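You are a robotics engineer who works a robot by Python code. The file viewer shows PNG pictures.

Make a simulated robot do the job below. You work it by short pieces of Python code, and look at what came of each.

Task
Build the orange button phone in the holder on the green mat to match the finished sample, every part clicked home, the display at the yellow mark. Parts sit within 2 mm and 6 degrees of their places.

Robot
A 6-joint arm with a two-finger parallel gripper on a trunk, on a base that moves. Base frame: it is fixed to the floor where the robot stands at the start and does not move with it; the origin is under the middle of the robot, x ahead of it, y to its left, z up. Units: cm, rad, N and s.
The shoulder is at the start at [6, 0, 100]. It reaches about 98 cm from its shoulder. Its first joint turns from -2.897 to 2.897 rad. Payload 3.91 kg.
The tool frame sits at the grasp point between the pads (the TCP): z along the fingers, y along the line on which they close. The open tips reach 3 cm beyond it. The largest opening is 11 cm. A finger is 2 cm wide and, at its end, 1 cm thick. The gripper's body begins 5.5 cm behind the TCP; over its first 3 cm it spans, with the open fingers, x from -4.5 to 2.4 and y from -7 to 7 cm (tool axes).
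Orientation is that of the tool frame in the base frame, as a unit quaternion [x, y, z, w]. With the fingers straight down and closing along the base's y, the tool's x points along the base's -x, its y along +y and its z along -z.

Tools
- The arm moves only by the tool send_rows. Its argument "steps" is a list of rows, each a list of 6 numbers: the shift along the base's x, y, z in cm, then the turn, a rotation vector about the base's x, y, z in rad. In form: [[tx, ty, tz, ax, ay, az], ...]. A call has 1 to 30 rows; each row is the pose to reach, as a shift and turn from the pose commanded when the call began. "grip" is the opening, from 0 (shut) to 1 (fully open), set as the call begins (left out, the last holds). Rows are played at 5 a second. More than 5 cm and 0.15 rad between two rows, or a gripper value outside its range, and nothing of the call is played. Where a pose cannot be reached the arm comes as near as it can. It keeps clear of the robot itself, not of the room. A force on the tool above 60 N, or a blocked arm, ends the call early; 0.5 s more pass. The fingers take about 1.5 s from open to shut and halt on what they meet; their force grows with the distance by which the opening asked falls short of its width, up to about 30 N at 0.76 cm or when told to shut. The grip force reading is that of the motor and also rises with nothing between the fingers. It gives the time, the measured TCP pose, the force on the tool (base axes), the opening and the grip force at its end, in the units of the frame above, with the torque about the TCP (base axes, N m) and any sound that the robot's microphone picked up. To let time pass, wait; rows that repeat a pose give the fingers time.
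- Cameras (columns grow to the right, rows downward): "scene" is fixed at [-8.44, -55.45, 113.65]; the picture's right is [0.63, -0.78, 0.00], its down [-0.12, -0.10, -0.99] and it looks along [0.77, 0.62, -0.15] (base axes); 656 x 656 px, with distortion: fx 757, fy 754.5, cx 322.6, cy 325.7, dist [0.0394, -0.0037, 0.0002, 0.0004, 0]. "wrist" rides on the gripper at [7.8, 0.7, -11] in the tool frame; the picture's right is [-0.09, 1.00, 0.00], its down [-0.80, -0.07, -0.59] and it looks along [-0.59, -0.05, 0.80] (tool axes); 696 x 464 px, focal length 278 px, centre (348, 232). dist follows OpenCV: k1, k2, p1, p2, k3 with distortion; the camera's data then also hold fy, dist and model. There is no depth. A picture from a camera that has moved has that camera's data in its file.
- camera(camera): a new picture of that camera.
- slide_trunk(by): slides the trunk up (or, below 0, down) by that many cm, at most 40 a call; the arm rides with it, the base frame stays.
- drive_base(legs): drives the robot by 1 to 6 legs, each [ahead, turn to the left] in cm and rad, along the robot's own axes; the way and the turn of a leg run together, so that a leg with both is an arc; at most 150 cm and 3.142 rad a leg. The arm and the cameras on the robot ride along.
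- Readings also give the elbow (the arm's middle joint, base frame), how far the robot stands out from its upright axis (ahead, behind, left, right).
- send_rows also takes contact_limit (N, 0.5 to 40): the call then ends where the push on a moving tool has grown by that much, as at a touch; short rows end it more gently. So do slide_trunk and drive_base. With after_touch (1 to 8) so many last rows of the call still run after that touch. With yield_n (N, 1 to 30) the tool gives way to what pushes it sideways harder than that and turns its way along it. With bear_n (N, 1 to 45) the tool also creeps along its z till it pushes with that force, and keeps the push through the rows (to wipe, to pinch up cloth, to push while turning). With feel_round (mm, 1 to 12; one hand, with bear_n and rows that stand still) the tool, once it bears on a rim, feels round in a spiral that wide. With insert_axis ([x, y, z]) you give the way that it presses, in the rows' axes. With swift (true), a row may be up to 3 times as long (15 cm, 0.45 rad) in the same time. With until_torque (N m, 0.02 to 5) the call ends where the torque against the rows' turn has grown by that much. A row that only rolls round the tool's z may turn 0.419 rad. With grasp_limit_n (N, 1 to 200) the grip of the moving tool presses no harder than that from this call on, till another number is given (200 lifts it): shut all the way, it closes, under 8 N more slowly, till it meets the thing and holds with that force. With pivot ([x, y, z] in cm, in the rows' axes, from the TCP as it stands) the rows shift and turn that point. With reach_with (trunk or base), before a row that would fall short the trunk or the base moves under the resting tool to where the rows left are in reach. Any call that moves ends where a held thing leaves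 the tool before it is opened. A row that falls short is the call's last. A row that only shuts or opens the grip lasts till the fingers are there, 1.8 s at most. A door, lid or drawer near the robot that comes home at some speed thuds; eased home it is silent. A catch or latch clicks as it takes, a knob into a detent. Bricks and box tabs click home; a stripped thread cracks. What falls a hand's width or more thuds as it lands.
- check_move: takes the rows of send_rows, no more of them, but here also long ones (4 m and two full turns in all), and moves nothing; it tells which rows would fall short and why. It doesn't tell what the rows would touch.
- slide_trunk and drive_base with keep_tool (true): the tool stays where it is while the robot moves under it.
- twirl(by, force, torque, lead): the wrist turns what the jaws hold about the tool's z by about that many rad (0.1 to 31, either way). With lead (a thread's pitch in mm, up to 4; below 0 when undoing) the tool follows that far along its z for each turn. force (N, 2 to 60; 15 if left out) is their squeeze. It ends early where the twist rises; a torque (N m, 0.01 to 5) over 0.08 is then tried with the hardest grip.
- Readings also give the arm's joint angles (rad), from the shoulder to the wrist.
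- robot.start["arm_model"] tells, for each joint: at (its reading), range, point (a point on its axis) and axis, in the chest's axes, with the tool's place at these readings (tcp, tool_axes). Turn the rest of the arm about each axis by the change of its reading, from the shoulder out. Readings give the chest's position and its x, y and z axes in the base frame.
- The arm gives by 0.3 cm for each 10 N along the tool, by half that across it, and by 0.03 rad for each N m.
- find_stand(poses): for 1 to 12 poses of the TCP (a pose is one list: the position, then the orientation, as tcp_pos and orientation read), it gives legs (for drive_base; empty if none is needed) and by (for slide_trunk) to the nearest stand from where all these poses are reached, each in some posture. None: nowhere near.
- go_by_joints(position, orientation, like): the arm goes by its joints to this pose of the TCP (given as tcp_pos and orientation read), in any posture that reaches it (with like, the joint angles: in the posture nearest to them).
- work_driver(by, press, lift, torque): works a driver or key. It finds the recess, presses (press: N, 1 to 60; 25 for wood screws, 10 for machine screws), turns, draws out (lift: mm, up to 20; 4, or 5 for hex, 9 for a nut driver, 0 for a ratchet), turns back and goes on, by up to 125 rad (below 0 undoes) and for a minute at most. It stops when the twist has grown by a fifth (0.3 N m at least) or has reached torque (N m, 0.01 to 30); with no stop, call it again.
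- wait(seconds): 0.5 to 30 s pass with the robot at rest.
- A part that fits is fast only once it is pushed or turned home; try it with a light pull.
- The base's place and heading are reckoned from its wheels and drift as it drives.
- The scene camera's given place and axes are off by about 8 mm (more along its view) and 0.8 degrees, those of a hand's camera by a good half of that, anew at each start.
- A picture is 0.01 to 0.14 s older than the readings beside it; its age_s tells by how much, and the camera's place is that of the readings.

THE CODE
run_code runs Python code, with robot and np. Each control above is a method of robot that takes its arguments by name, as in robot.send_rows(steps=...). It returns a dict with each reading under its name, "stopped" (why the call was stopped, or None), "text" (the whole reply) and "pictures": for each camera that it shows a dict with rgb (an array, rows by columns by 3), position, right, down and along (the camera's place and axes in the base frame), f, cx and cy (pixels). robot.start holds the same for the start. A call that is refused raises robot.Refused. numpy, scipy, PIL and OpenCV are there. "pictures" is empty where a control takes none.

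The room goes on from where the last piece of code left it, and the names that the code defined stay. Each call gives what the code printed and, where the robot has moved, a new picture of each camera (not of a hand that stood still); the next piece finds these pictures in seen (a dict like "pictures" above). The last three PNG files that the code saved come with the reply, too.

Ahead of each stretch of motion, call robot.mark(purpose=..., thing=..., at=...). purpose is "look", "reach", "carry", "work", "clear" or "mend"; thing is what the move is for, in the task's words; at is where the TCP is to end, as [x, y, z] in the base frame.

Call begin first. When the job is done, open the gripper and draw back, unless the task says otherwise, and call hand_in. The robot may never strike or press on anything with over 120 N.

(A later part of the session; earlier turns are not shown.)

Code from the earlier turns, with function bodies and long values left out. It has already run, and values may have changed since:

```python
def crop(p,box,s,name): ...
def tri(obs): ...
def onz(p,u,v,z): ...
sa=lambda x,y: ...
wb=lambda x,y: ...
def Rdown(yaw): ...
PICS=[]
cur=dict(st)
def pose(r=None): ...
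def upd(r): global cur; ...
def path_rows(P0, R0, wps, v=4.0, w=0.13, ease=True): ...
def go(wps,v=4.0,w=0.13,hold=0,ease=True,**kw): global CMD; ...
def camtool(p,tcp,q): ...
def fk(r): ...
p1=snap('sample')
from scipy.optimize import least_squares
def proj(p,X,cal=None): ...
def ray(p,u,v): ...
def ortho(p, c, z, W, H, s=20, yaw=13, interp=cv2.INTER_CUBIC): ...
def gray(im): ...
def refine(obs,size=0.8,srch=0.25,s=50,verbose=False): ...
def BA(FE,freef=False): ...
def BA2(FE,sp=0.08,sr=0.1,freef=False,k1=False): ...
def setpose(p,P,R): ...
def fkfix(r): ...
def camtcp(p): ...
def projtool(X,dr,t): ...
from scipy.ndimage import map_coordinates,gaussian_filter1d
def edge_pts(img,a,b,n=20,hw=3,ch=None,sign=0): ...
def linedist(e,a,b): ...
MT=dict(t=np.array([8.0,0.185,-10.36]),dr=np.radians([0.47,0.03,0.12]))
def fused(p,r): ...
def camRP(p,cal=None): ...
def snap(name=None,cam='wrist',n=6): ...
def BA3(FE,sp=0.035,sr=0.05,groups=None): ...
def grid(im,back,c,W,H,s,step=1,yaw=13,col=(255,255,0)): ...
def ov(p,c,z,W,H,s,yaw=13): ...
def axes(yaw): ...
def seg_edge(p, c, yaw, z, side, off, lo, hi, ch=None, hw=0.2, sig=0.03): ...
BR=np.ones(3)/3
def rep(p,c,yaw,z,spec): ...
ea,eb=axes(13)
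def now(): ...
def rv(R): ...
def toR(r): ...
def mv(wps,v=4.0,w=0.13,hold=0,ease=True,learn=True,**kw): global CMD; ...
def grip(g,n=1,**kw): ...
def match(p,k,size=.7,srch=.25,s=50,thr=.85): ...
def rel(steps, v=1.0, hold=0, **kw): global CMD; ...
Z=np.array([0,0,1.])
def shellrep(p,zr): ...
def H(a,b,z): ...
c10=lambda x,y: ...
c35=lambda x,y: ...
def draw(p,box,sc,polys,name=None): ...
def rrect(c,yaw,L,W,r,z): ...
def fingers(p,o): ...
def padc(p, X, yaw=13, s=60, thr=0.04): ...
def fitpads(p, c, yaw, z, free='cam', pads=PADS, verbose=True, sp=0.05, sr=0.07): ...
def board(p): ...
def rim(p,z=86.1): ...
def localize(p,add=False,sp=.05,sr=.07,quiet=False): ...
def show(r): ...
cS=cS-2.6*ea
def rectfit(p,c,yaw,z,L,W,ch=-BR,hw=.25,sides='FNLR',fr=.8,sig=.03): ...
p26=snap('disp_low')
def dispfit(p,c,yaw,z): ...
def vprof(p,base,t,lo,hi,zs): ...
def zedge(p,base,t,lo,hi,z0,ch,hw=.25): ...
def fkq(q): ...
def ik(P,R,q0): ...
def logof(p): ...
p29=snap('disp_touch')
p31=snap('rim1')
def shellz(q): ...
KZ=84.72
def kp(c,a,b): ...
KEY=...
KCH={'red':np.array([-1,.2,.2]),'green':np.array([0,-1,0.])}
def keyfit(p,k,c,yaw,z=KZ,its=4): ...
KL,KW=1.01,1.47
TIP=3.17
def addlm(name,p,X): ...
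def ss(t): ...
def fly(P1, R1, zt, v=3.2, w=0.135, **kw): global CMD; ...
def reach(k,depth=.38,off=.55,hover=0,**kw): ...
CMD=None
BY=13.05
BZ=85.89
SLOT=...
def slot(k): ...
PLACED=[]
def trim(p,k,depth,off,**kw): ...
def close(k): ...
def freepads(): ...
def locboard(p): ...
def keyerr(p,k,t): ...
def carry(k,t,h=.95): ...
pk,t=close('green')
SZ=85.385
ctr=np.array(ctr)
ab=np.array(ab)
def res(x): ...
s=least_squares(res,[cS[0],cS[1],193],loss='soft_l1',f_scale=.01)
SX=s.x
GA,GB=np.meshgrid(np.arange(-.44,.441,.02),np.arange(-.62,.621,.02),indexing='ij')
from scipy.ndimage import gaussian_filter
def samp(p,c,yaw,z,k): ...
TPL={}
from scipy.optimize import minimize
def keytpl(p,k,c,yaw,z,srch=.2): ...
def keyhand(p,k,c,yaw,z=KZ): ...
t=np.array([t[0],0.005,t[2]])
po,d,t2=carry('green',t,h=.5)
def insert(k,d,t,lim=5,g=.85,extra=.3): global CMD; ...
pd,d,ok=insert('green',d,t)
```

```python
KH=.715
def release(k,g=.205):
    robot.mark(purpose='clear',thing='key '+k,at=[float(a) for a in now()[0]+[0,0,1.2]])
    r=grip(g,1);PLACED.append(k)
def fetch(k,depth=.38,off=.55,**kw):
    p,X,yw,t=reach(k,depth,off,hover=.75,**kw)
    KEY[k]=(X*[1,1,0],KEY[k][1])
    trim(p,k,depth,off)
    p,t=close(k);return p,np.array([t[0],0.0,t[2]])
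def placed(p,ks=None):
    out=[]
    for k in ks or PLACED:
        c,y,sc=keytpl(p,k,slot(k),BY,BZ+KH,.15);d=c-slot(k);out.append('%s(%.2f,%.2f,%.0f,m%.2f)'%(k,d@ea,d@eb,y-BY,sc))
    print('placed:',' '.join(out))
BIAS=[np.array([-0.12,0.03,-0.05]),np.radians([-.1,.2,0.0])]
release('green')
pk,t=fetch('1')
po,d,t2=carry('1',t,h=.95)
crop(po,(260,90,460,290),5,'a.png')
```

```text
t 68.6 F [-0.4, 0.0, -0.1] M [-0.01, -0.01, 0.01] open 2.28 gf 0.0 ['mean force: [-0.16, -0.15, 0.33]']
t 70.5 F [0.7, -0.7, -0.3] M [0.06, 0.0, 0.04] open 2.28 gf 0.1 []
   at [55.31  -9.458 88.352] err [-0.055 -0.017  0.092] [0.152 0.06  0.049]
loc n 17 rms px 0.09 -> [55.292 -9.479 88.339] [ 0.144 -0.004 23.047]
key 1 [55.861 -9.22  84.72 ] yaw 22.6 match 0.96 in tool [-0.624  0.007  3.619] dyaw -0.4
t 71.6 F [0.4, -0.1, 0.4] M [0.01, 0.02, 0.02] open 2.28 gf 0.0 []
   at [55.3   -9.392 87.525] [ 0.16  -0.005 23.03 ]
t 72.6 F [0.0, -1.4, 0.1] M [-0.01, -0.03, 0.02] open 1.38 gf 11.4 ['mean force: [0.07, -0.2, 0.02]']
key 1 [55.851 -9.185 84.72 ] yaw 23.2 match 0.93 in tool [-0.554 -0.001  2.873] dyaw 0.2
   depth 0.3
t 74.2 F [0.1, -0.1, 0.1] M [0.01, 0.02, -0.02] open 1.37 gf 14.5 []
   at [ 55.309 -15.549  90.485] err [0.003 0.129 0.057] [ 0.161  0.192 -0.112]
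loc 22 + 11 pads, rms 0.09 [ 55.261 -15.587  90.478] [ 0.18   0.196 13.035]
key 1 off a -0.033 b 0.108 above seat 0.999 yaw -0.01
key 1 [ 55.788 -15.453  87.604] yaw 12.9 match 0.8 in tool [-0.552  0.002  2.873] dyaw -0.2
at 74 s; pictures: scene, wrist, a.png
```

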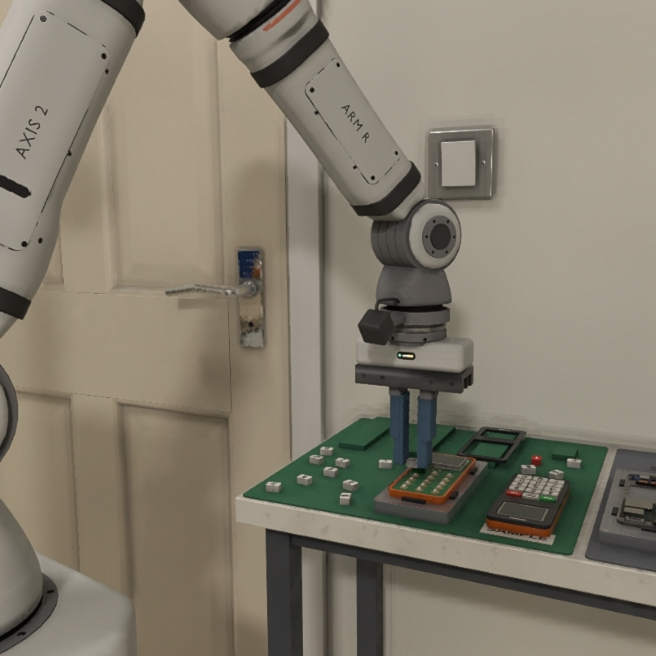

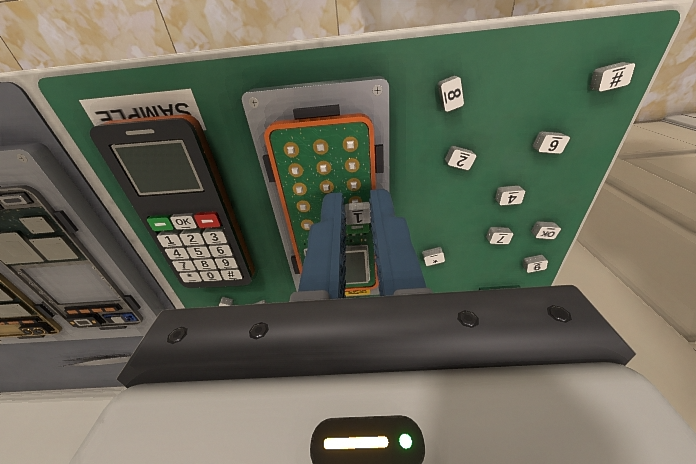

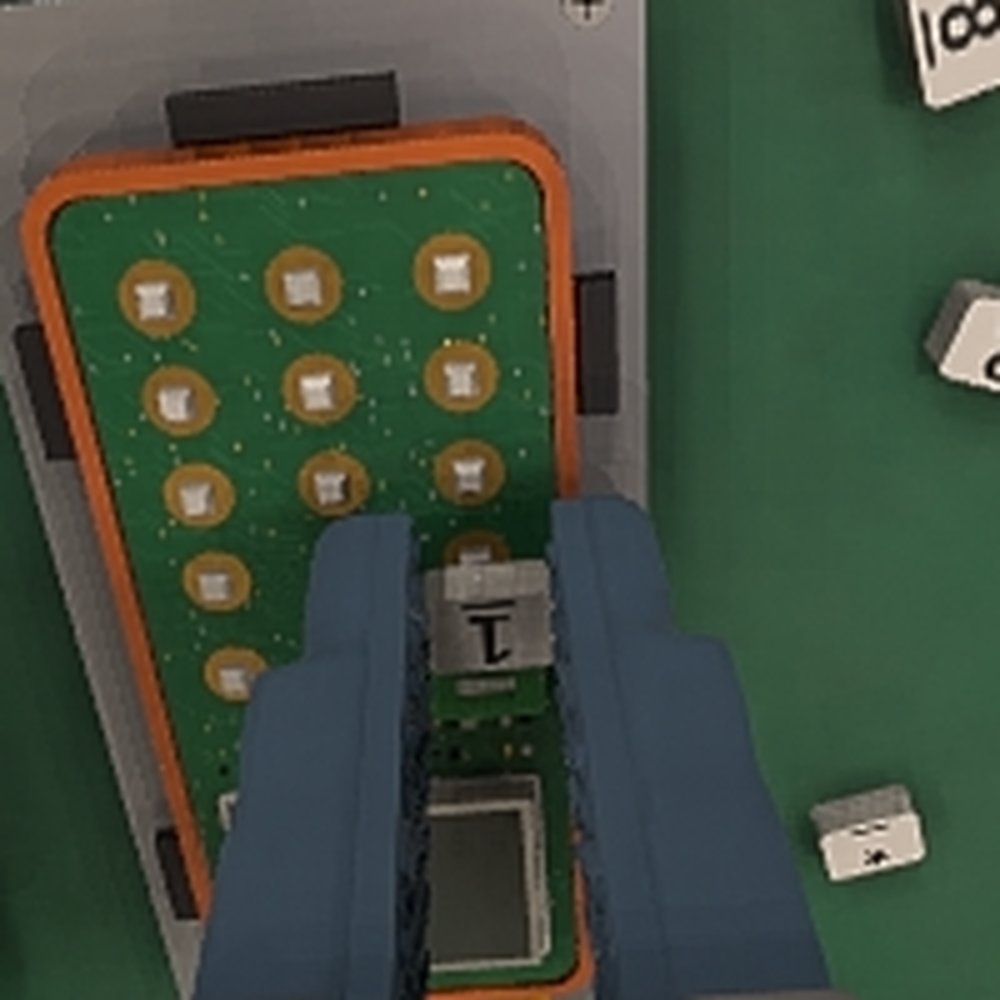

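```python
pd,d,ok=insert('1',d,t)
placed(pd)
```

```text
t 76.6 F [0.4, -1.1, 3.1] M [0.0, -0.01, -0.01] open 1.37 gf 14.3 ['heard: snap']
loc 22 + 9 pads, rms 0.09 [ 55.314 -15.689  89.456] [ 0.187  0.153 13.064]
key 1 off a -0.001 b -0.002 above seat -0.023 yaw 0.01
key 1 [ 55.844 -15.553  86.582] yaw 12.6 match 0.8 in tool [-0.553  0.003  2.873] dyaw -0.4
placed: green(-0.01,0.02,-2,m0.95)
at 77 s; pictures: scene, wrist
```

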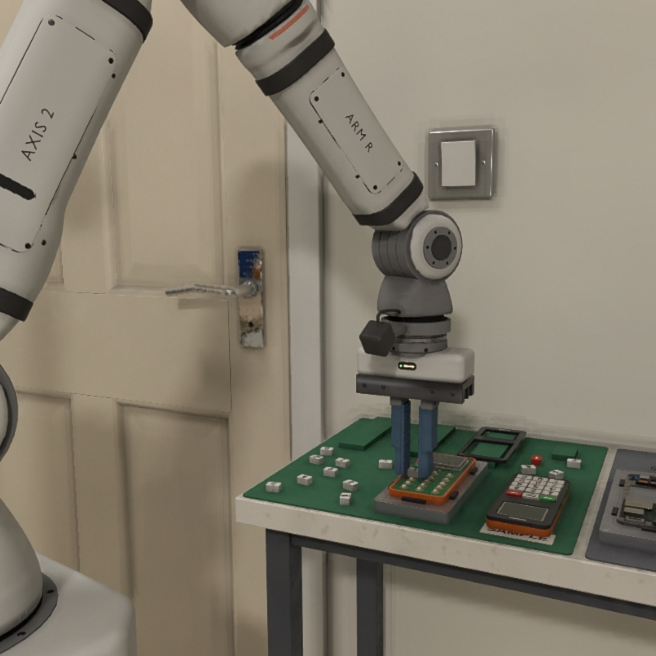

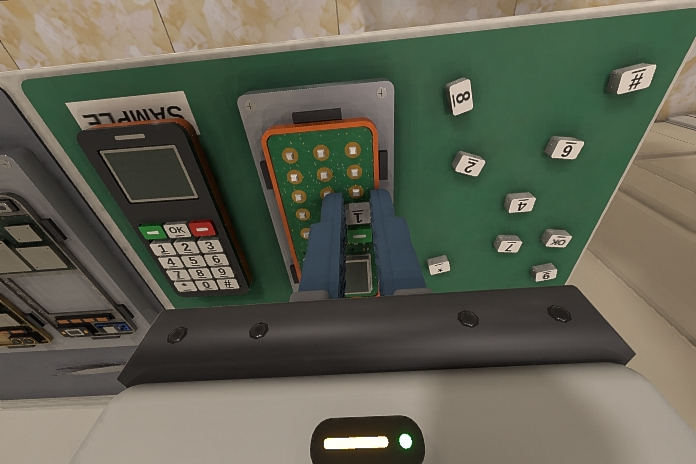

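```python
def release(k,g=.205):
    global CMD
    robot.mark(purpose='clear',thing='key '+k,at=[float(a) for a in now()[0]+[0,0,1.2]])
    up=.22 if cur['wrist_force'][2]>1.5 else 0
    r=upd(robot.send_rows(steps=[[0,0,up,0,0,0]]*(3 if up else 1),grip=g));PLACED.append(k)
    if CMD is not None: CMD=(CMD[0]+up*Z,CMD[1])
def dokey(k,depth=.36,off=.55,**kw):
    global pk,po,pd,t,d
    pk,t=fetch(k,depth,off,**kw)
    assert 1.25<cur['opening']<1.5 and TIP-t[2]>.15, 'bad grip'
    po,d,t2=carry(k,t,h=.95)
    assert abs(t2[0]-t[0])<.04 and np.linalg.norm(d[:2])<.35,'key moved'
    pd,d,ok=insert(k,d,t)
    return ok
release('1')
ok=dokey('4');placed(pd);print(ok)
```

```text
t 77.3 F [0.2, -0.1, 0.0] M [0.02, 0.01, 0.02] open 2.27 gf 0.2 ['mean force: [-0.09, 0.08, -0.32]']
t 79.6 F [-0.5, -0.6, 0.1] M [0.0, 0.02, 0.03] open 2.27 gf 0.1 []
   at [54.166 -5.22  88.448] err [-0.074  0.101  0.168] [ 0.143  0.17  -0.205]
loc n 12 rms px 0.11 -> [54.146 -5.263 88.403] [ 0.167  0.159 13.041]
key 4 [54.77  -5.195 84.72 ] yaw 15.6 match 0.96 in tool [-0.632 -0.086  3.681] dyaw 2.6
t 80.8 F [0.1, 0.1, 0.4] M [-0.01, -0.01, 0.01] open 2.27 gf 0.0 []
   at [54.313 -5.385 87.54 ] [ 0.194  0.069 13.027]
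t 81.9 F [-0.2, 0.6, 0.8] M [0.0, -0.01, 0.04] open 1.4 gf 11.6 ['mean force: [-0.22, -0.11, 0.0]']
key 4 [54.759 -5.129 84.72 ] yaw 15.9 match 0.78 in tool [-0.576  0.001  2.806] dyaw 2.4
   depth 0.36
t 84.0 F [0.3, -0.5, 0.6] M [0.0, -0.01, 0.0] open 1.39 gf 14.5 []
   at [ 54.117 -15.921  90.564] err [0.001 0.032 0.203] [ 0.246  0.233 -0.055]
loc 21 + 8 pads, rms 0.07 [ 54.085 -15.962  90.549] [ 0.306  0.174 13.001]
key 4 off a -0.039 b 0.014 above seat 1.137 yaw -0.05
key 4 [ 54.636 -15.815  87.742] yaw 15.5 match 0.82 in tool [-0.577  0.004  2.806] dyaw 2.5
t 86.5 F [0.9, -2.7, 0.5] M [-0.05, -0.09, -0.02] open 1.39 gf 14.6 ['heard: snap', 'stopped in row 10: the force on the tool changed by as much as was asked']
loc 19 + 6 pads, rms 0.1 [ 54.121 -15.959  89.383] [ 0.196  0.111 12.989]
key 4 off a -0.001 b 0.003 above seat -0.028 yaw -0.06
key 4 [ 54.676 -15.818  86.577] yaw 14.8 match 0.83 in tool [-0.577  0.002  2.806] dyaw 1.8
placed: green(-0.01,0.01,-3,m0.96) 1(-0.02,-0.01,2,m0.76)
True
at 87 s; pictures: scene, wrist
```

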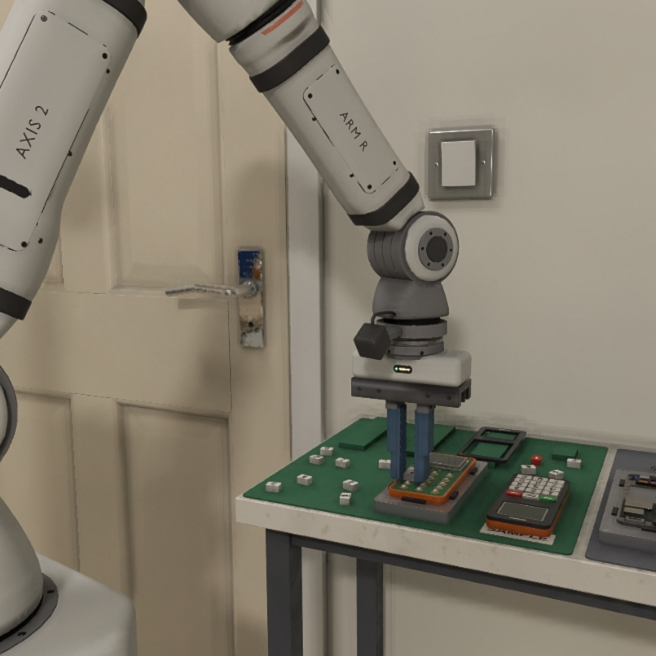

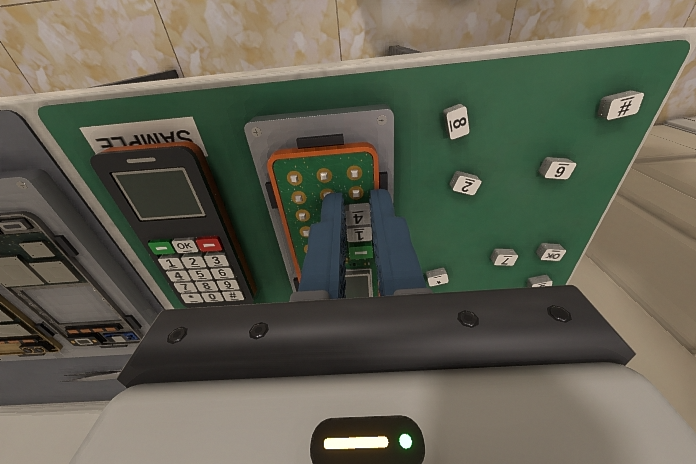

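```python
release('4',.195)
ok=dokey('7');placed(pd);print(ok)
```

```text
t 87.1 F [-0.9, 0.1, -0.3] M [0.0, 0.03, -0.01] open 2.19 gf 0.1 ['mean force: [0.79, -1.03, 0.76]']
t 89.4 F [0.1, -0.8, -0.1] M [0.0, -0.04, 0.02] open 2.19 gf 0.1 []
   at [57.556 -4.405 88.415] err [ 0.056 -0.004  0.135] [-0.081 -0.124 -0.055]
loc n 10 rms px 0.06 -> [57.522 -4.423 88.411] [-0.163 -0.132  4.183]
key 7 [58.05  -4.359 84.72 ] yaw 5.5 match 0.88 in tool [-0.523  0.035  3.693] dyaw 1.3
t 90.6 F [-0.4, -0.1, 0.3] M [-0.02, -0.01, 0.0] open 2.19 gf 0.0 []
   at [57.549 -4.402 87.391] [-0.083 -0.121  4.215]
t 91.6 F [0.1, 0.2, -0.3] M [0.0, 0.0, 0.03] open 1.42 gf 11.7 ['mean force: [0.06, -0.14, 0.11]']
key 7 [58.079 -4.366 84.72 ] yaw 5.1 match 0.81 in tool [-0.517 -0.005  2.707] dyaw 0.9
   depth 0.46
t 93.7 F [0.4, -1.1, 0.7] M [-0.03, 0.03, -0.01] open 1.41 gf 15.0 []
   at [ 53.026 -16.22   90.246] err [ 0.022 -0.009 -0.016] [ 0.03   0.259 -0.224]
loc 19 + 5 pads, rms 0.08 [ 53.013 -16.282  90.234] [ 0.11   0.27  12.832]
key 7 off a -0.019 b -0.066 above seat 0.920 yaw -0.22
key 7 [ 53.502 -16.164  87.525] yaw 14.7 match 0.83 in tool [-0.515 -0.     2.707] dyaw 1.9
t 95.9 F [-1.7, -0.1, 4.5] M [-0.07, 0.0, 0.03] open 1.41 gf 14.5 ['heard: snap']
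loc 15 + 4 pads, rms 0.11 [ 53.029 -16.198  89.308] [ 0.009  0.267 12.824]
key 7 off a 0.015 b 0.007 above seat -0.006 yaw -0.23
key 7 [ 53.52  -16.087  86.599] yaw 14.4 match 0.84 in tool [-0.516 -0.002  2.707] dyaw 1.6
placed: green(-0.02,-0.00,-2,m0.99) 1(-0.02,-0.01,2,m0.82) 4(-0.01,-0.01,2,m0.81)
True
at 96 s; pictures: scene, wrist
```

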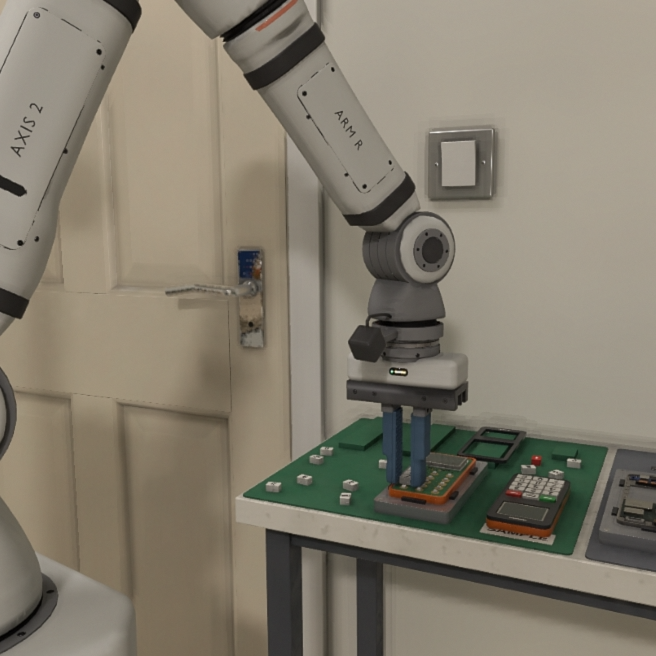

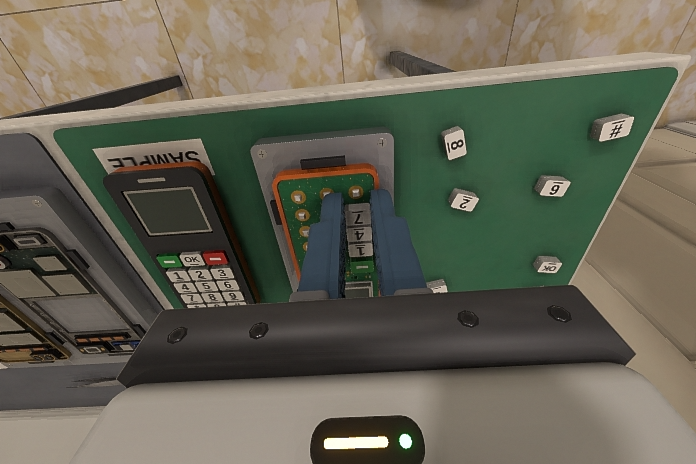

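```python
release('7',.195)
ok=dokey('*');placed(pd);print(ok)
```

```text
t 96.6 F [-0.3, -0.5, 0.1] M [-0.03, -0.04, 0.02] open 2.11 gf 0.2 ['mean force: [0.44, -0.35, 0.73]']
t 99.0 F [-0.3, -0.7, -0.7] M [0.0, -0.02, -0.02] open 2.11 gf 0.0 []
   at [60.251 -8.659 88.274] err [ 0.063  0.168 -0.006] [-0.256  0.106  0.102]
loc n 13 rms px 0.07 -> [60.242 -8.71  88.321] [-0.263  0.118 27.11 ]
key * [60.678 -8.573 84.72 ] yaw 25.1 match 0.95 in tool [-0.462 -0.062  3.6  ] dyaw -2.0
t 100.2 F [0.7, 0.0, 0.0] M [0.0, -0.03, 0.01] open 2.11 gf 0.0 []
   at [60.253 -8.884 87.63 ] [-0.256  0.055 27.1  ]
t 101.1 F [0.7, 0.3, 0.3] M [0.02, 0.02, 0.01] open 1.39 gf 11.9 ['mean force: [0.09, 0.27, 0.08]']
key * [60.749 -8.66  84.72 ] yaw 26.3 match 0.91 in tool [-0.56   0.011  2.811] dyaw -0.8
   depth 0.36
t 103.2 F [0.0, -0.1, 0.2] M [-0.01, 0.01, 0.01] open 1.39 gf 11.3 []
   at [ 51.853 -16.52   90.369] err [ 0.061 -0.028  0.004] [-0.144  0.007 -0.006]
loc 15 + 2 pads, rms 0.07 [ 51.813 -16.572  90.415] [-0.129 -0.01  13.108]
key * off a 0.001 b -0.088 above seat 0.999 yaw 0.06
key * [ 52.356 -16.421  87.604] yaw 8.5 match 0.7 in tool [-0.563  0.031  2.811] dyaw -4.6
t 105.9 F [-0.3, -0.2, 1.6] M [-0.03, -0.01, 0.01] open 1.39 gf 11.4 ['heard: snap', 'stopped in row 11: the force on the tool changed by as much as was asked']
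loc 15 + 2 pads, rms 0.09 [ 51.794 -16.494  89.373] [-0.079  0.057 13.157]
key * off a -0.002 b -0.004 above seat -0.043 yaw 0.11
key * [ 52.335 -16.347  86.562] yaw 10.7 match 0.7 in tool [-0.563  0.023  2.811] dyaw -2.4
placed: green(-0.02,0.00,-5,m0.99) 1(-0.02,-0.00,0,m0.93) 4(-0.02,-0.01,2,m0.87) 7(-0.02,-0.01,2,m0.77)
True
at 106 s; pictures: scene, wrist
```

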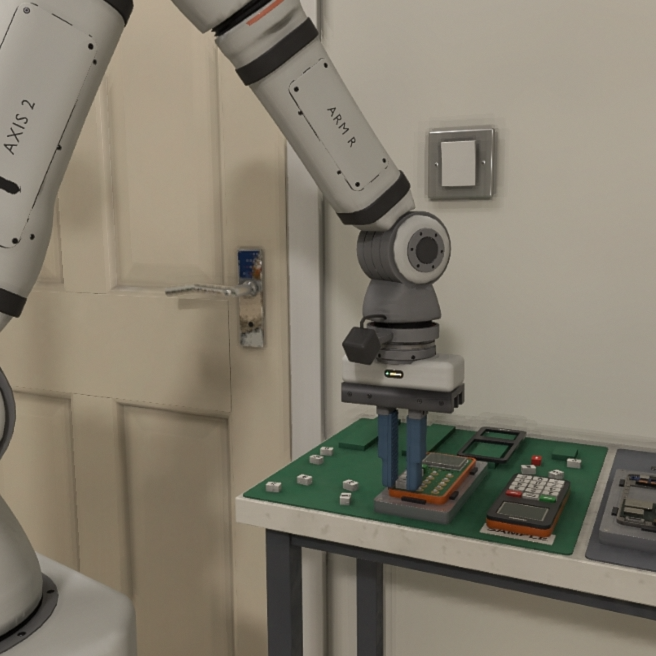

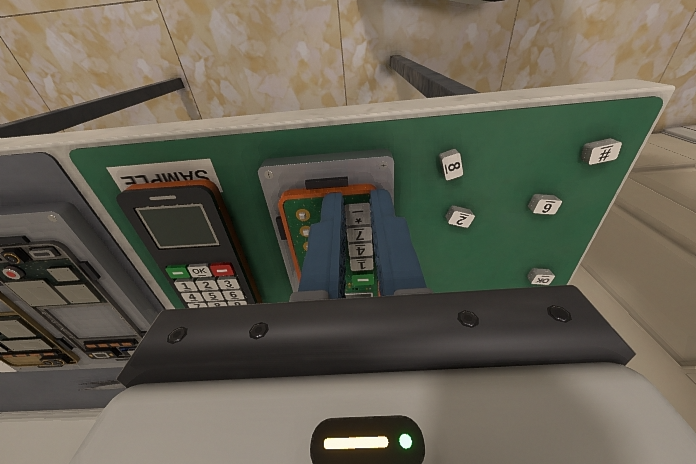

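```python
release('*',.195)
KEY['red']=(KEY['red'][0],KEY['red'][1]-180+.3)
p,X,yw,t=reach('red',.36,.25,hover=.8)
ob=localize(p,sp=.15);print(list(ob),p['P']-p['P0'])
X,yw,t=keyhand(p,'red',*KEY['red'])
```

```text
t 106.5 F [-0.4, 0.3, 0.5] M [-0.02, 0.03, -0.01] open 2.18 gf 0.1 ['mean force: [-0.05, 0.08, -0.3]']
t 110.6 F [-0.4, -0.3, 0.0] M [0.01, 0.0, 0.01] open 2.18 gf 0.0 []
   at [ 72.109 -21.442  88.358] err [-0.079  0.07   0.028] [ 0.444 -0.242  0.117]
loc n 16 rms px 0.14 -> [ 72.13  -21.406  88.35 ] [  0.559   0.045 -72.495]
key red [ 72.252 -21.755  84.72 ] yaw -75.2 match 0.99 in tool [-0.391 -0.014  3.628] dyaw -2.7
loc n 16 rms px 0.14 -> [ 72.132 -21.405  88.352] [  0.565   0.053 -72.497]
['k5', 'kred', 'lab', 's0', 's9', 's1', 's3', 'sOK', 'sred', 'sgr', 's*', 's5', 'dc1', 'dc2', 'k3', 'dc4'] [ 0.047  0.081 -0.014]
key red [ 72.254 -21.754  84.72 ] yaw -75.2 match 0.99 in tool [-0.392 -0.014  3.629] dyaw -2.7
at 111 s; pictures: scene, wrist
```

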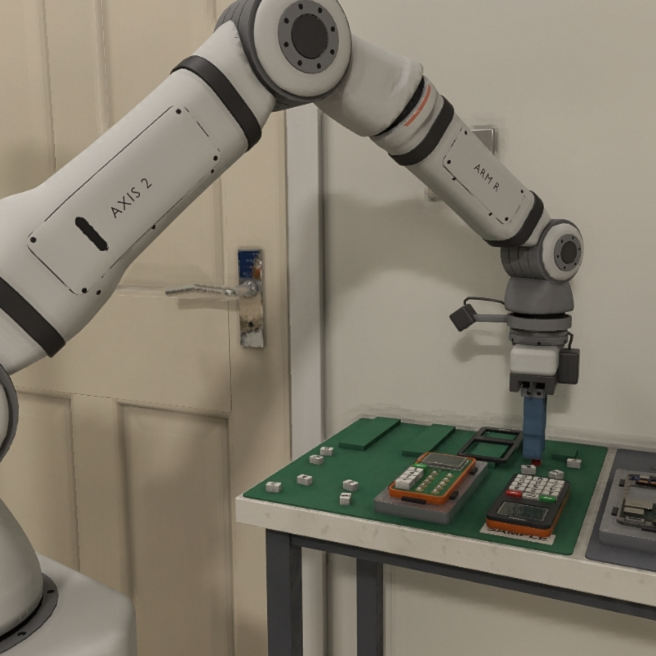

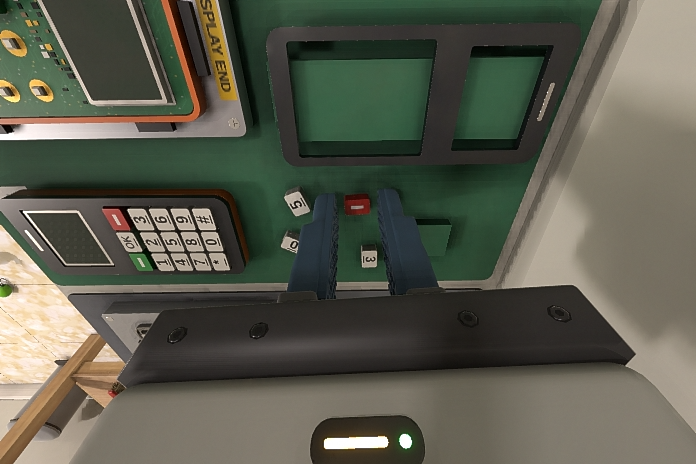

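```python
k='red';trim(p,k,.36,.3);pk,t=close(k);t=np.array([t[0],0,t[2]])
assert 1.25<cur['opening']<1.5 and TIP-t[2]>.15
po,d,t2=carry(k,t,h=.95)
assert abs(t2[0]-t[0])<.04 and np.linalg.norm(d[:2])<.35
pd,d,ok=insert(k,d,t);placed(pd);print(ok)
```

```text
t 111.8 F [-0.3, -0.6, 0.1] M [-0.03, 0.03, 0.01] open 2.18 gf 0.1 []
   at [ 72.189 -21.629  87.364] [  0.521   0.113 -72.526]
t 112.7 F [0.0, -0.8, 0.8] M [0.01, -0.03, 0.0] open 1.43 gf 13.7 ['mean force: [-0.15, 0.36, -0.17]']
key red [ 72.265 -21.69   84.72 ] yaw -73.6 match 0.95 in tool [-0.188  0.019  2.709] dyaw -1.1
   depth 0.46
t 116.5 F [0.6, -0.9, 0.0] M [-0.04, 0.0, 0.0] open 1.42 gf 14.3 []
   at [ 57.586 -18.458  90.17 ] err [-0.173 -0.017 -0.094] [ 0.123 -0.04  -0.065]
loc 20 + 8 pads, rms 0.06 [ 57.59  -18.483  90.208] [ 0.133 -0.06  13.015]
key red off a -0.171 b 0.003 above seat 0.895 yaw -0.03
key red [ 57.781 -18.445  87.5  ] yaw 12.9 match 0.98 in tool [-0.191 -0.012  2.709] dyaw -0.1
t 119.4 F [-0.6, 0.8, 1.8] M [-0.02, 0.04, -0.03] open 1.42 gf 13.6 ['stopped in row 10: the force on the tool changed by as much as was asked']
loc 19 + 8 pads, rms 0.07 [ 57.796 -18.456  89.305] [ 0.139 -0.082 12.974]
key red off a 0.037 b -0.016 above seat -0.009 yaw -0.08
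key red [ 57.99  -18.418  86.596] yaw 12.5 match 0.99 in tool [-0.193 -0.013  2.709] dyaw -0.5
placed: green(-0.01,0.00,-3,m0.99) 1(-0.01,-0.01,-0,m0.97) 4(-0.01,-0.00,1,m0.98) 7(-0.01,-0.01,1,m0.96) *(-0.01,0.00,-1,m0.94)
False
at 119 s; pictures: scene, wrist
```

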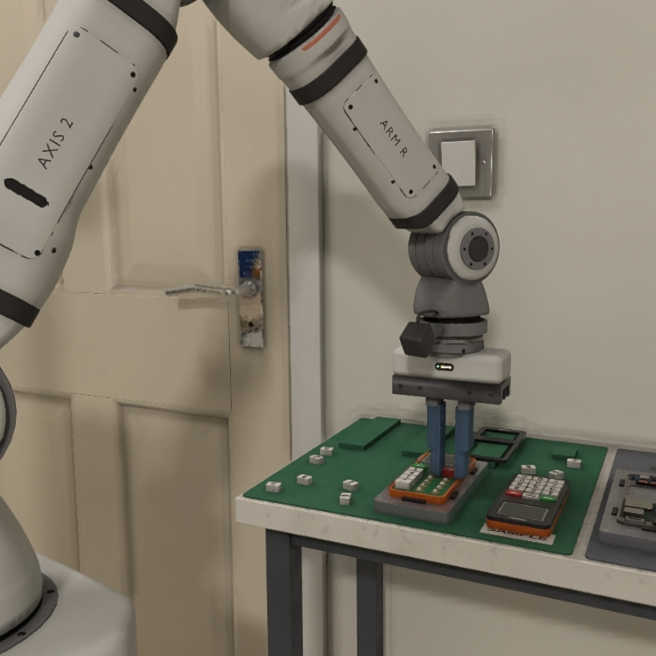

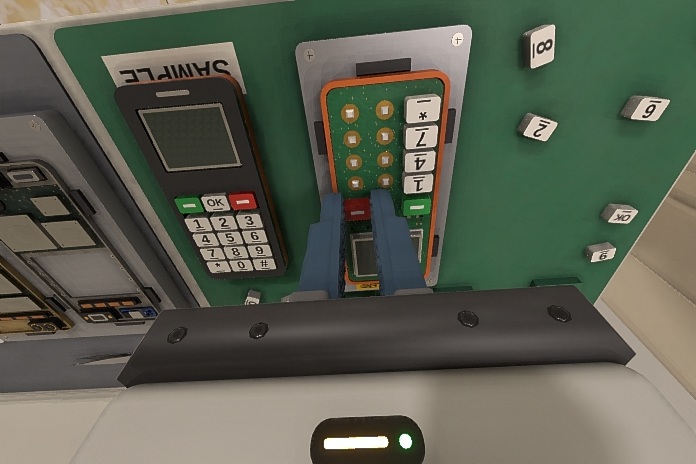

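```python
def press(k,lim=6,off=0.0,p=None,g=.0):
    # from just after a release: rise over the key, shut the fingers, press
    global CMD
    P=p['P'] if p is not None else now()[0];A,B=axes(BY)
    T=slot(k)-off*A+(BZ+KH+TIP)*Z
    robot.mark(purpose='work',thing='key '+k,at=[float(a) for a in T])
    d=T+.45*Z-P
    r=rel([(d*[0,0,1],)],v=.7,ease=False)
    dl=d*[1,1,0];rows=[list(dl*f)+[0,0,0] for f in(.5,1,1)]+[list(dl-z*Z)+[0,0,0] for z in np.arange(.15,.96,.1)]
    r=upd(robot.send_rows(steps=[[float(a) for a in x] for x in rows],grip=g,grasp_limit_n=200,contact_limit=lim));CMD=None
    p=snap('press'+k,n=4);locboard(p);print('tips above seated top',round(p['P'][2]-TIP-BZ-KH,3));return p,'snap' in r['text']
release('red',.195)
p=snap('relred',n=4);locboard(p);placed(p,['red'])
pp,ok=press('red',p=p,off=.1)
```

```text
t 120.1 F [-0.5, -0.3, 0.8] M [0.04, 0.01, 0.03] open 2.09 gf 0.0 ['mean force: [-0.02, 0.16, -0.13]']
loc 19 + 8 pads, rms 0.06 [ 57.811 -18.454  89.388] [ 0.136 -0.066 12.979]
placed: red(0.08,-0.03,-4,m0.99)
t 120.9 F [0.5, 0.1, 0.0] M [-0.01, 0.0, -0.03] open 2.09 gf 0.1 []
   at [ 57.809 -18.5    90.206] [ 0.058 -0.159 13.025]
t 124.0 F [0.6, -0.5, 1.8] M [0.01, -0.05, 0.0] open 0.0 gf 22.4 ['heard: snap', 'stopped in row 11: the force on the tool changed by as much as was asked']
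loc 21 + 9 pads, rms 0.07 [ 57.927 -18.442  89.782] [ 0.117 -0.106 12.977]
tips above seated top 0.007
at 124 s; pictures: scene, wrist
```

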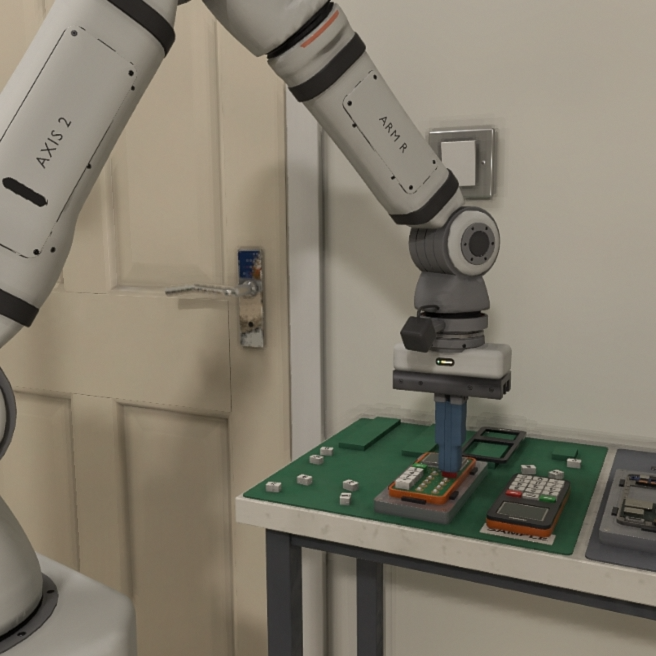

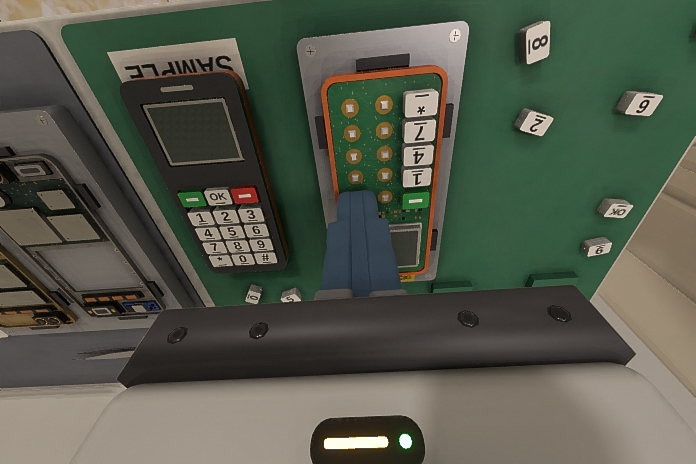

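```python
ok=dokey('3',depth=.32,grip=.2,grasp_limit_n=14);placed(pd);print(ok)
```

```text
t 127.0 F [-0.6, 0.5, 1.7] M [0.0, 0.01, -0.02] open 2.19 gf 0.0 []
   at [ 73.367 -25.625  88.38 ] err [-0.082  0.019  0.06 ] [-0.015  0.227 -0.121]
loc n 4 rms px 0.1 -> [ 73.405 -25.648  88.407] [ 0.051  0.236 15.114]
key 3 [ 73.991 -25.507  84.72 ] yaw 14.7 match 0.98 in tool [-0.617 -0.023  3.684] dyaw -0.4
t 128.0 F [-0.7, -0.4, -0.8] M [-0.02, 0.01, 0.02] open 2.19 gf 0.0 []
   at [ 73.468 -25.539  87.515] [-0.025  0.158 15.067]
t 129.3 F [0.2, -0.7, -0.3] M [0.03, 0.03, 0.0] open 1.38 gf 15.6 ['mean force: [0.14, 0.31, 0.09]']
key 3 [ 74.024 -25.482  84.72 ] yaw 15.0 match 0.87 in tool [-0.541 -0.008  2.894] dyaw -0.1
   depth 0.28
t 132.0 F [-0.9, 0.3, 0.8] M [-0.01, -0.01, -0.02] open 1.38 gf 14.7 []
   at [ 55.949 -18.775  90.511] err [-0.102  0.063  0.063] [ 0.118 -0.008 -0.068]
loc 20 + 6 pads, rms 0.07 [ 55.962 -18.785  90.503] [ 0.146 -0.023 12.986]
key 3 off a -0.073 b 0.077 above seat 1.005 yaw -0.06
key 3 [ 56.491 -18.664  87.61 ] yaw 12.6 match 0.78 in tool [-0.541 -0.008  2.894] dyaw -0.4
t 135.0 F [0.4, -0.5, 1.7] M [-0.01, 0.02, -0.03] open 1.38 gf 14.6 ['heard: snap', 'stopped in row 11: the force on the tool changed by as much as was asked']
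loc 19 + 5 pads, rms 0.09 [ 56.102 -18.841  89.401] [ 0.132  0.027 12.991]
key 3 off a 0.048 b -0.009 above seat -0.098 yaw -0.06
key 3 [ 56.629 -18.721  86.507] yaw 13.0 match 0.8 in tool [-0.542 -0.008  2.894] dyaw 0.0
placed: green(-0.01,0.01,-1,m0.95) 1(-0.01,-0.01,1,m0.93) 4(-0.01,-0.01,1,m0.96) 7(-0.01,-0.01,1,m0.97) *(-0.01,-0.00,-1,m0.94) red(-0.01,0.01,-3,m0.97)
True
at 135 s; pictures: scene, wrist
```

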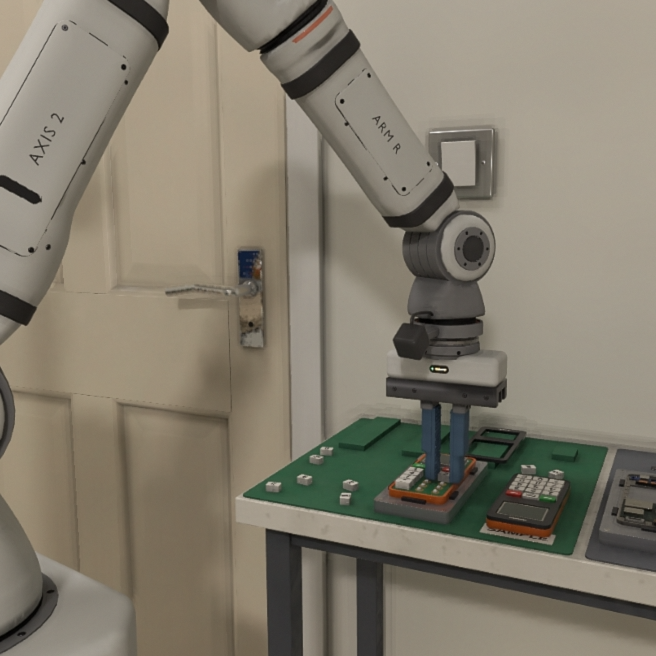

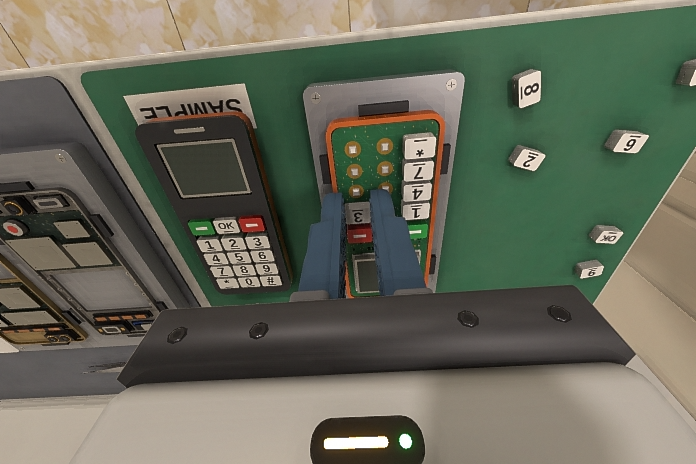

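```python
release('3',.195)
ok=dokey('6',depth=.32);placed(pd);print(ok)
```

```text
t 135.6 F [-0.3, 0.8, -1.2] M [0.02, 0.03, 0.02] open 2.18 gf 0.1 ['mean force: [-0.21, -0.21, -0.5]']
t 138.5 F [-0.5, 0.0, -0.3] M [-0.05, -0.01, 0.0] open 2.18 gf 0.0 []
   at [50.525 -4.513 88.204] err [-0.015 -0.01  -0.116] [-0.118  0.303  0.077]
loc n 8 rms px 0.12 -> [50.528 -4.547 88.24 ] [-0.11   0.333  3.786]
key 6 [51.086 -4.478 84.72 ] yaw 2.2 match 0.9 in tool [-0.582  0.038  3.517] dyaw -1.6
t 139.3 F [-0.2, -0.5, 0.5] M [-0.01, 0.01, -0.01] open 2.18 gf 0.1 []
   at [50.655 -4.419 87.521] [-0.117  0.227  3.75 ]
t 140.3 F [-1.1, -0.2, -0.1] M [-0.02, -0.03, 0.01] open 1.38 gf 14.5 ['mean force: [0.16, -0.16, 0.11]']
key 6 [51.124 -4.427 84.72 ] yaw 1.0 match 0.8 in tool [-0.541 -0.006  2.829] dyaw -2.8
   depth 0.34
t 142.7 F [0.0, -0.5, -0.2] M [-0.03, -0.01, -0.01] open 1.38 gf 14.3 []
   at [ 54.903 -19.156  90.365] err [ 0.02  -0.048 -0.019] [-0.212 -0.003  0.085]
loc 18 + 4 pads, rms 0.08 [ 54.875 -19.15   90.39 ] [-0.223 -0.029 13.171]
key 6 off a -0.017 b -0.049 above seat 0.956 yaw 0.12
key 6 [ 55.4   -19.04   87.561] yaw 12.4 match 0.81 in tool [-0.536 -0.002  2.829] dyaw -0.8
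t 145.1 F [-0.3, -0.1, 1.4] M [0.04, 0.07, 0.03] open 1.38 gf 14.3 ['heard: snap', 'stopped in row 10: the force on the tool changed by as much as was asked']
loc 18 + 3 pads, rms 0.1 [ 54.894 -19.092  89.395] [-0.187 -0.003 13.143]
key 6 off a 0.014 b 0.005 above seat -0.039 yaw 0.09
key 6 [ 55.419 -18.981  86.566] yaw 11.9 match 0.81 in tool [-0.537 -0.002  2.829] dyaw -1.2
placed: green(-0.01,0.04,1,m0.70) 1(-0.02,0.01,-3,m0.44) 4(-0.01,-0.01,2,m0.94) 7(-0.01,-0.01,1,m0.93) *(-0.01,-0.00,-1,m0.94) red(-0.01,0.00,-3,m0.98) 3(-0.01,-0.02,1,m0.78)
True
at 145 s; pictures: scene, wrist
```

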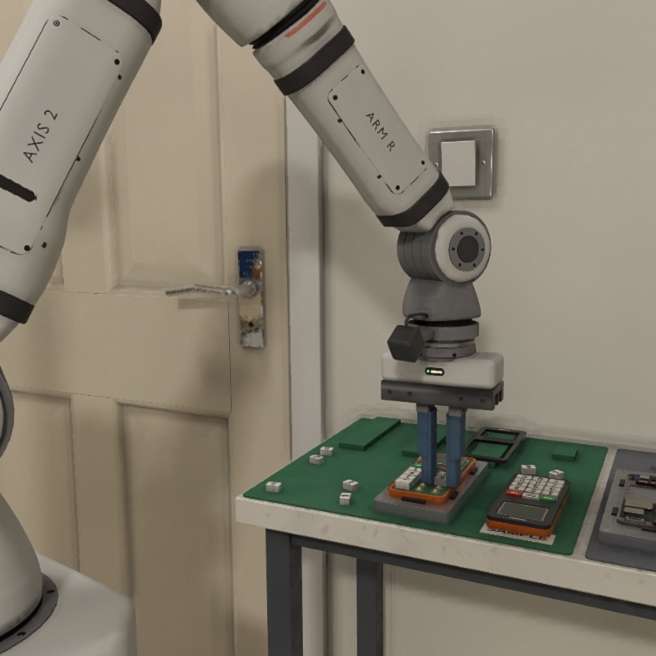

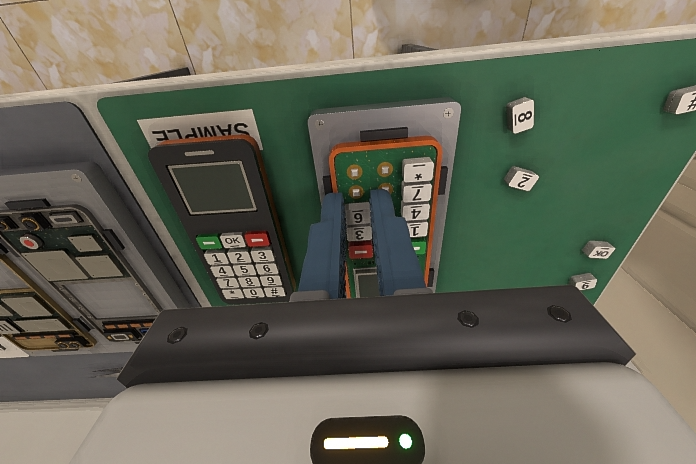

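```python
pr=[q for q in PICS if q['name']=='downred'][-1]
for k in('green','1','4','7','*'):
    c,y,sc=keytpl(pr,k,slot(k),BY,BZ+KH-.01,.1);addlm('P'+k,pr,c+(BZ+KH-.01)*Z)
release('6',.195)
ok=dokey('9',depth=.32);placed(pd,['red','3','6']);print(ok)
```

```text
t 145.7 F [0.6, 0.6, -0.2] M [0.02, -0.02, 0.01] open 2.18 gf 0.2 ['mean force: [-0.1, -0.24, 0.58]']
t 148.6 F [0.7, 0.1, -0.5] M [0.01, 0.02, -0.04] open 2.18 gf 0.0 []
   at [59.777 -0.525 88.273] err [-0.044 -0.034 -0.047] [-0.058  0.058 -0.106]
loc n 3 rms px 0.06 -> [59.746 -0.512 88.292] [-0.068  0.075 24.158]
key 9 [60.331 -0.273 84.72 ] yaw 26.7 match 0.95 in tool [-0.637 -0.019  3.571] dyaw 2.6
t 149.7 F [-1.0, 0.9, 0.2] M [-0.02, -0.04, -0.01] open 2.18 gf 0.1 []
   at [59.821 -0.509 87.567] [-0.052 -0.005 24.177]
t 150.7 F [-0.1, -0.5, -0.3] M [-0.01, 0.01, 0.0] open 1.37 gf 11.3 ['mean force: [-0.11, -0.12, 0.02]']
key 9 [60.405 -0.248 84.72 ] yaw 28.1 match 0.92 in tool [-0.654 -0.015  2.913] dyaw 3.9
   depth 0.26
t 153.7 F [-0.5, 0.0, -0.1] M [0.03, -0.02, 0.01] open 1.37 gf 11.8 []
   at [ 53.534 -19.425  90.392] err [-0.069 -0.02  -0.075] [ 0.042  0.225 -0.043]
loc 20 + 2 pads, rms 0.1 [ 53.522 -19.44   90.404] [ 0.042  0.193 13.018]
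key 9 off a -0.097 b -0.013 above seat 0.884 yaw -0.03
key 9 [ 54.153 -19.307  87.489] yaw 17.2 match 0.8 in tool [-0.655 -0.017  2.913] dyaw 4.2
t 155.9 F [1.3, 1.5, 2.6] M [0.0, 0.0, -0.02] open 1.37 gf 12.0 ['heard: snap']
loc 18 + 1 pads, rms 0.1 [ 53.678 -19.394  89.383] [-0.004  0.06  13.028]
key 9 off a 0.072 b -0.006 above seat -0.136 yaw -0.02
key 9 [ 54.316 -19.26   86.469] yaw 15.9 match 0.8 in tool [-0.655 -0.013  2.913] dyaw 2.8
placed: red(-0.02,0.01,-5,m0.99) 3(-0.02,-0.02,1,m0.83) 6(-0.02,-0.02,2,m0.77)
True
at 156 s; pictures: scene, wrist
```

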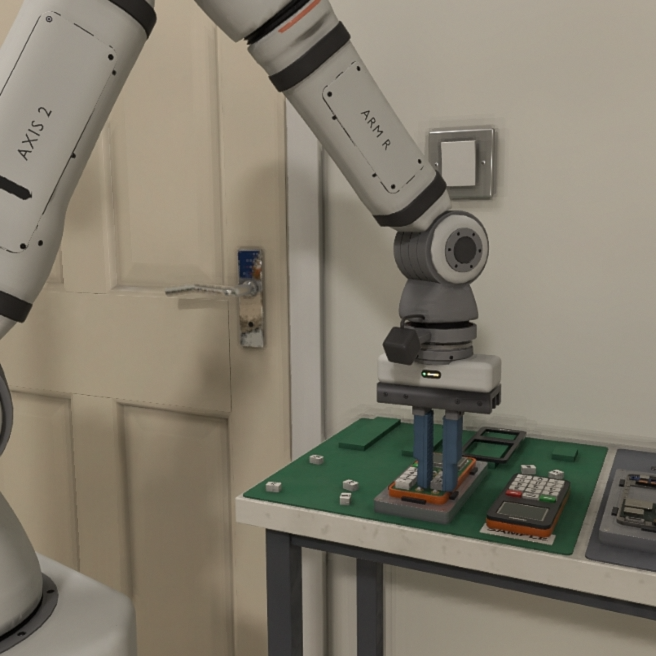

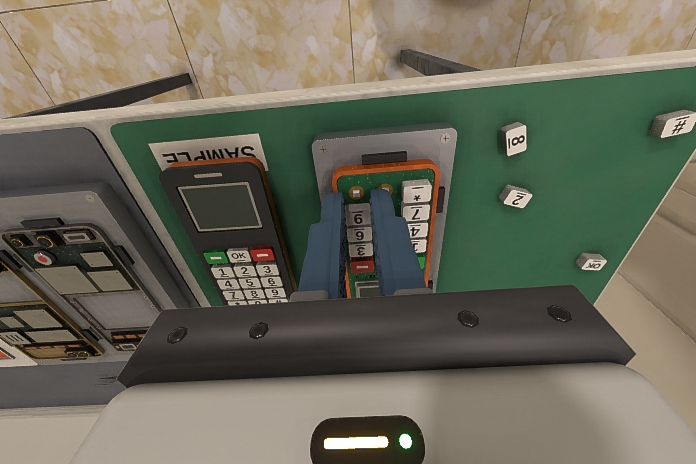

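```python
for k in('green','1','4','7','*'): pass
def onray(t,z):
    c=MT['t'];return c+(t-c)*(z-c[2])/(t[2]-c[2])
def grab(k,depth,off,p,lo=0.1,hi=.46):
    trim(p,k,depth,off)
    for it in range(2):
        p=snap('at'+k,n=4);localize(p,sp=.07);X0,_,t0=keyhand(p,k,*KEY[k]);print('   pre depth',round(TIP-t0[2],2))
        if lo<=TIP-t0[2]<=hi or it: break
        rel([(np.array([0,0,.7*((TIP-depth)-t0[2])]),)],v=.3)
    p,t1=close(k);X1=p['P']+p['R'].apply(t1);A,B=axes(KEY[k][1])
    e0=abs(onray(t1,t0[2])[0]-t0[0]);e1=abs((X1-X0)@A);w=(e1+.003)**2/((e0+.003)**2+(e1+.003)**2)
    t=onray(t1,w*t0[2]+(1-w)*t1[2]);t[1]=0;print('   e0,e1',round(e0,3),round(e1,3),'t',t,'depth',round(TIP-t[2],2));return p,t
def fetch(k,depth=.38,off=.55,lo=.15,hi=.46,**kw):
    p,X,yw,t=reach(k,depth,off,hover=.75,**kw)
    KEY[k]=(X*[1,1,0],KEY[k][1])
    return grab(k,depth,off,p,lo,hi)
release('9',.195)
ok=dokey('#',depth=.32);placed(pd,['red','3','6','9']);print(ok)
```

```text
t 156.6 F [-0.1, 0.3, -0.4] M [0.01, -0.02, 0.03] open 2.18 gf 0.0 ['mean force: [0.26, -0.02, -0.63]']
t 159.7 F [0.7, -0.6, -0.8] M [-0.01, 0.02, 0.0] open 2.18 gf 0.1 []
   at [46.875 -3.463 88.244] err [-0.059 -0.014 -0.076] [0.04  0.257 0.197]
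loc n 7 rms px 0.1 -> [46.831 -3.506 88.299] [ 0.017  0.151 22.181]
key # [47.444 -3.242 84.72 ] yaw 19.9 match 0.93 in tool [-0.677  0.011  3.578] dyaw -2.3
t 160.8 F [0.5, -0.9, 0.2] M [-0.02, 0.04, -0.03] open 2.18 gf 0.1 []
   at [46.979 -3.395 87.643] [ 0.065  0.169 22.157]
loc n 7 rms px 0.07 -> [46.921 -3.448 87.651] [-0.016  0.118 22.172]
key # [47.451 -3.241 84.72 ] yaw 20.4 match 0.93 in tool [-0.575 -0.009  2.93 ] dyaw -1.7
   pre depth 0.24
t 162.0 F [-0.8, 0.5, 1.0] M [0.01, 0.03, 0.0] open 1.41 gf 14.7 ['mean force: [-0.01, 0.38, -0.07]']
key # [47.442 -3.236 84.72 ] yaw 20.1 match 0.87 in tool [-0.556 -0.003  2.875] dyaw -2.1
   depth 0.29
   e0,e1 0.017 0.006 t [-0.562  0.     2.885] depth 0.28
t 164.5 F [-0.1, 0.1, -0.5] M [-0.01, -0.01, -0.04] open 1.41 gf 14.6 []
   at [ 52.483 -19.678  90.463] err [-0.041 -0.024  0.023] [ 0.444  0.141 -0.091]
loc 15 + 0 pads, rms 0.09 [ 52.46  -19.755  90.536] [ 0.436  0.022 13.023]
key # off a -0.084 b -0.062 above seat 1.046 yaw -0.03
key # [ 53.001 -19.608  87.651] yaw 10.0 match 0.75 in tool [-0.559 -0.001  2.885] dyaw -3.0
t 166.8 F [0.6, -0.7, 1.0] M [-0.03, 0.01, 0.03] open 1.41 gf 15.1 ['heard: snap', 'stopped in row 9: the force on the tool changed by as much as was asked']
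loc 15 + 0 pads, rms 0.07 [ 52.534 -19.689  89.445] [ 0.419  0.083 13.048]
key # off a 0.001 b -0.014 above seat -0.045 yaw -0.00
key # [ 53.077 -19.543  86.56 ] yaw 10.4 match 0.77 in tool [-0.563 -0.002  2.885] dyaw -2.6
placed: red(-0.03,0.01,-3,m0.98) 3(-0.02,-0.01,-0,m0.93) 6(-0.02,-0.02,1,m0.81) 9(-0.02,-0.03,4,m0.80)
True
at 167 s; pictures: scene, wrist
```

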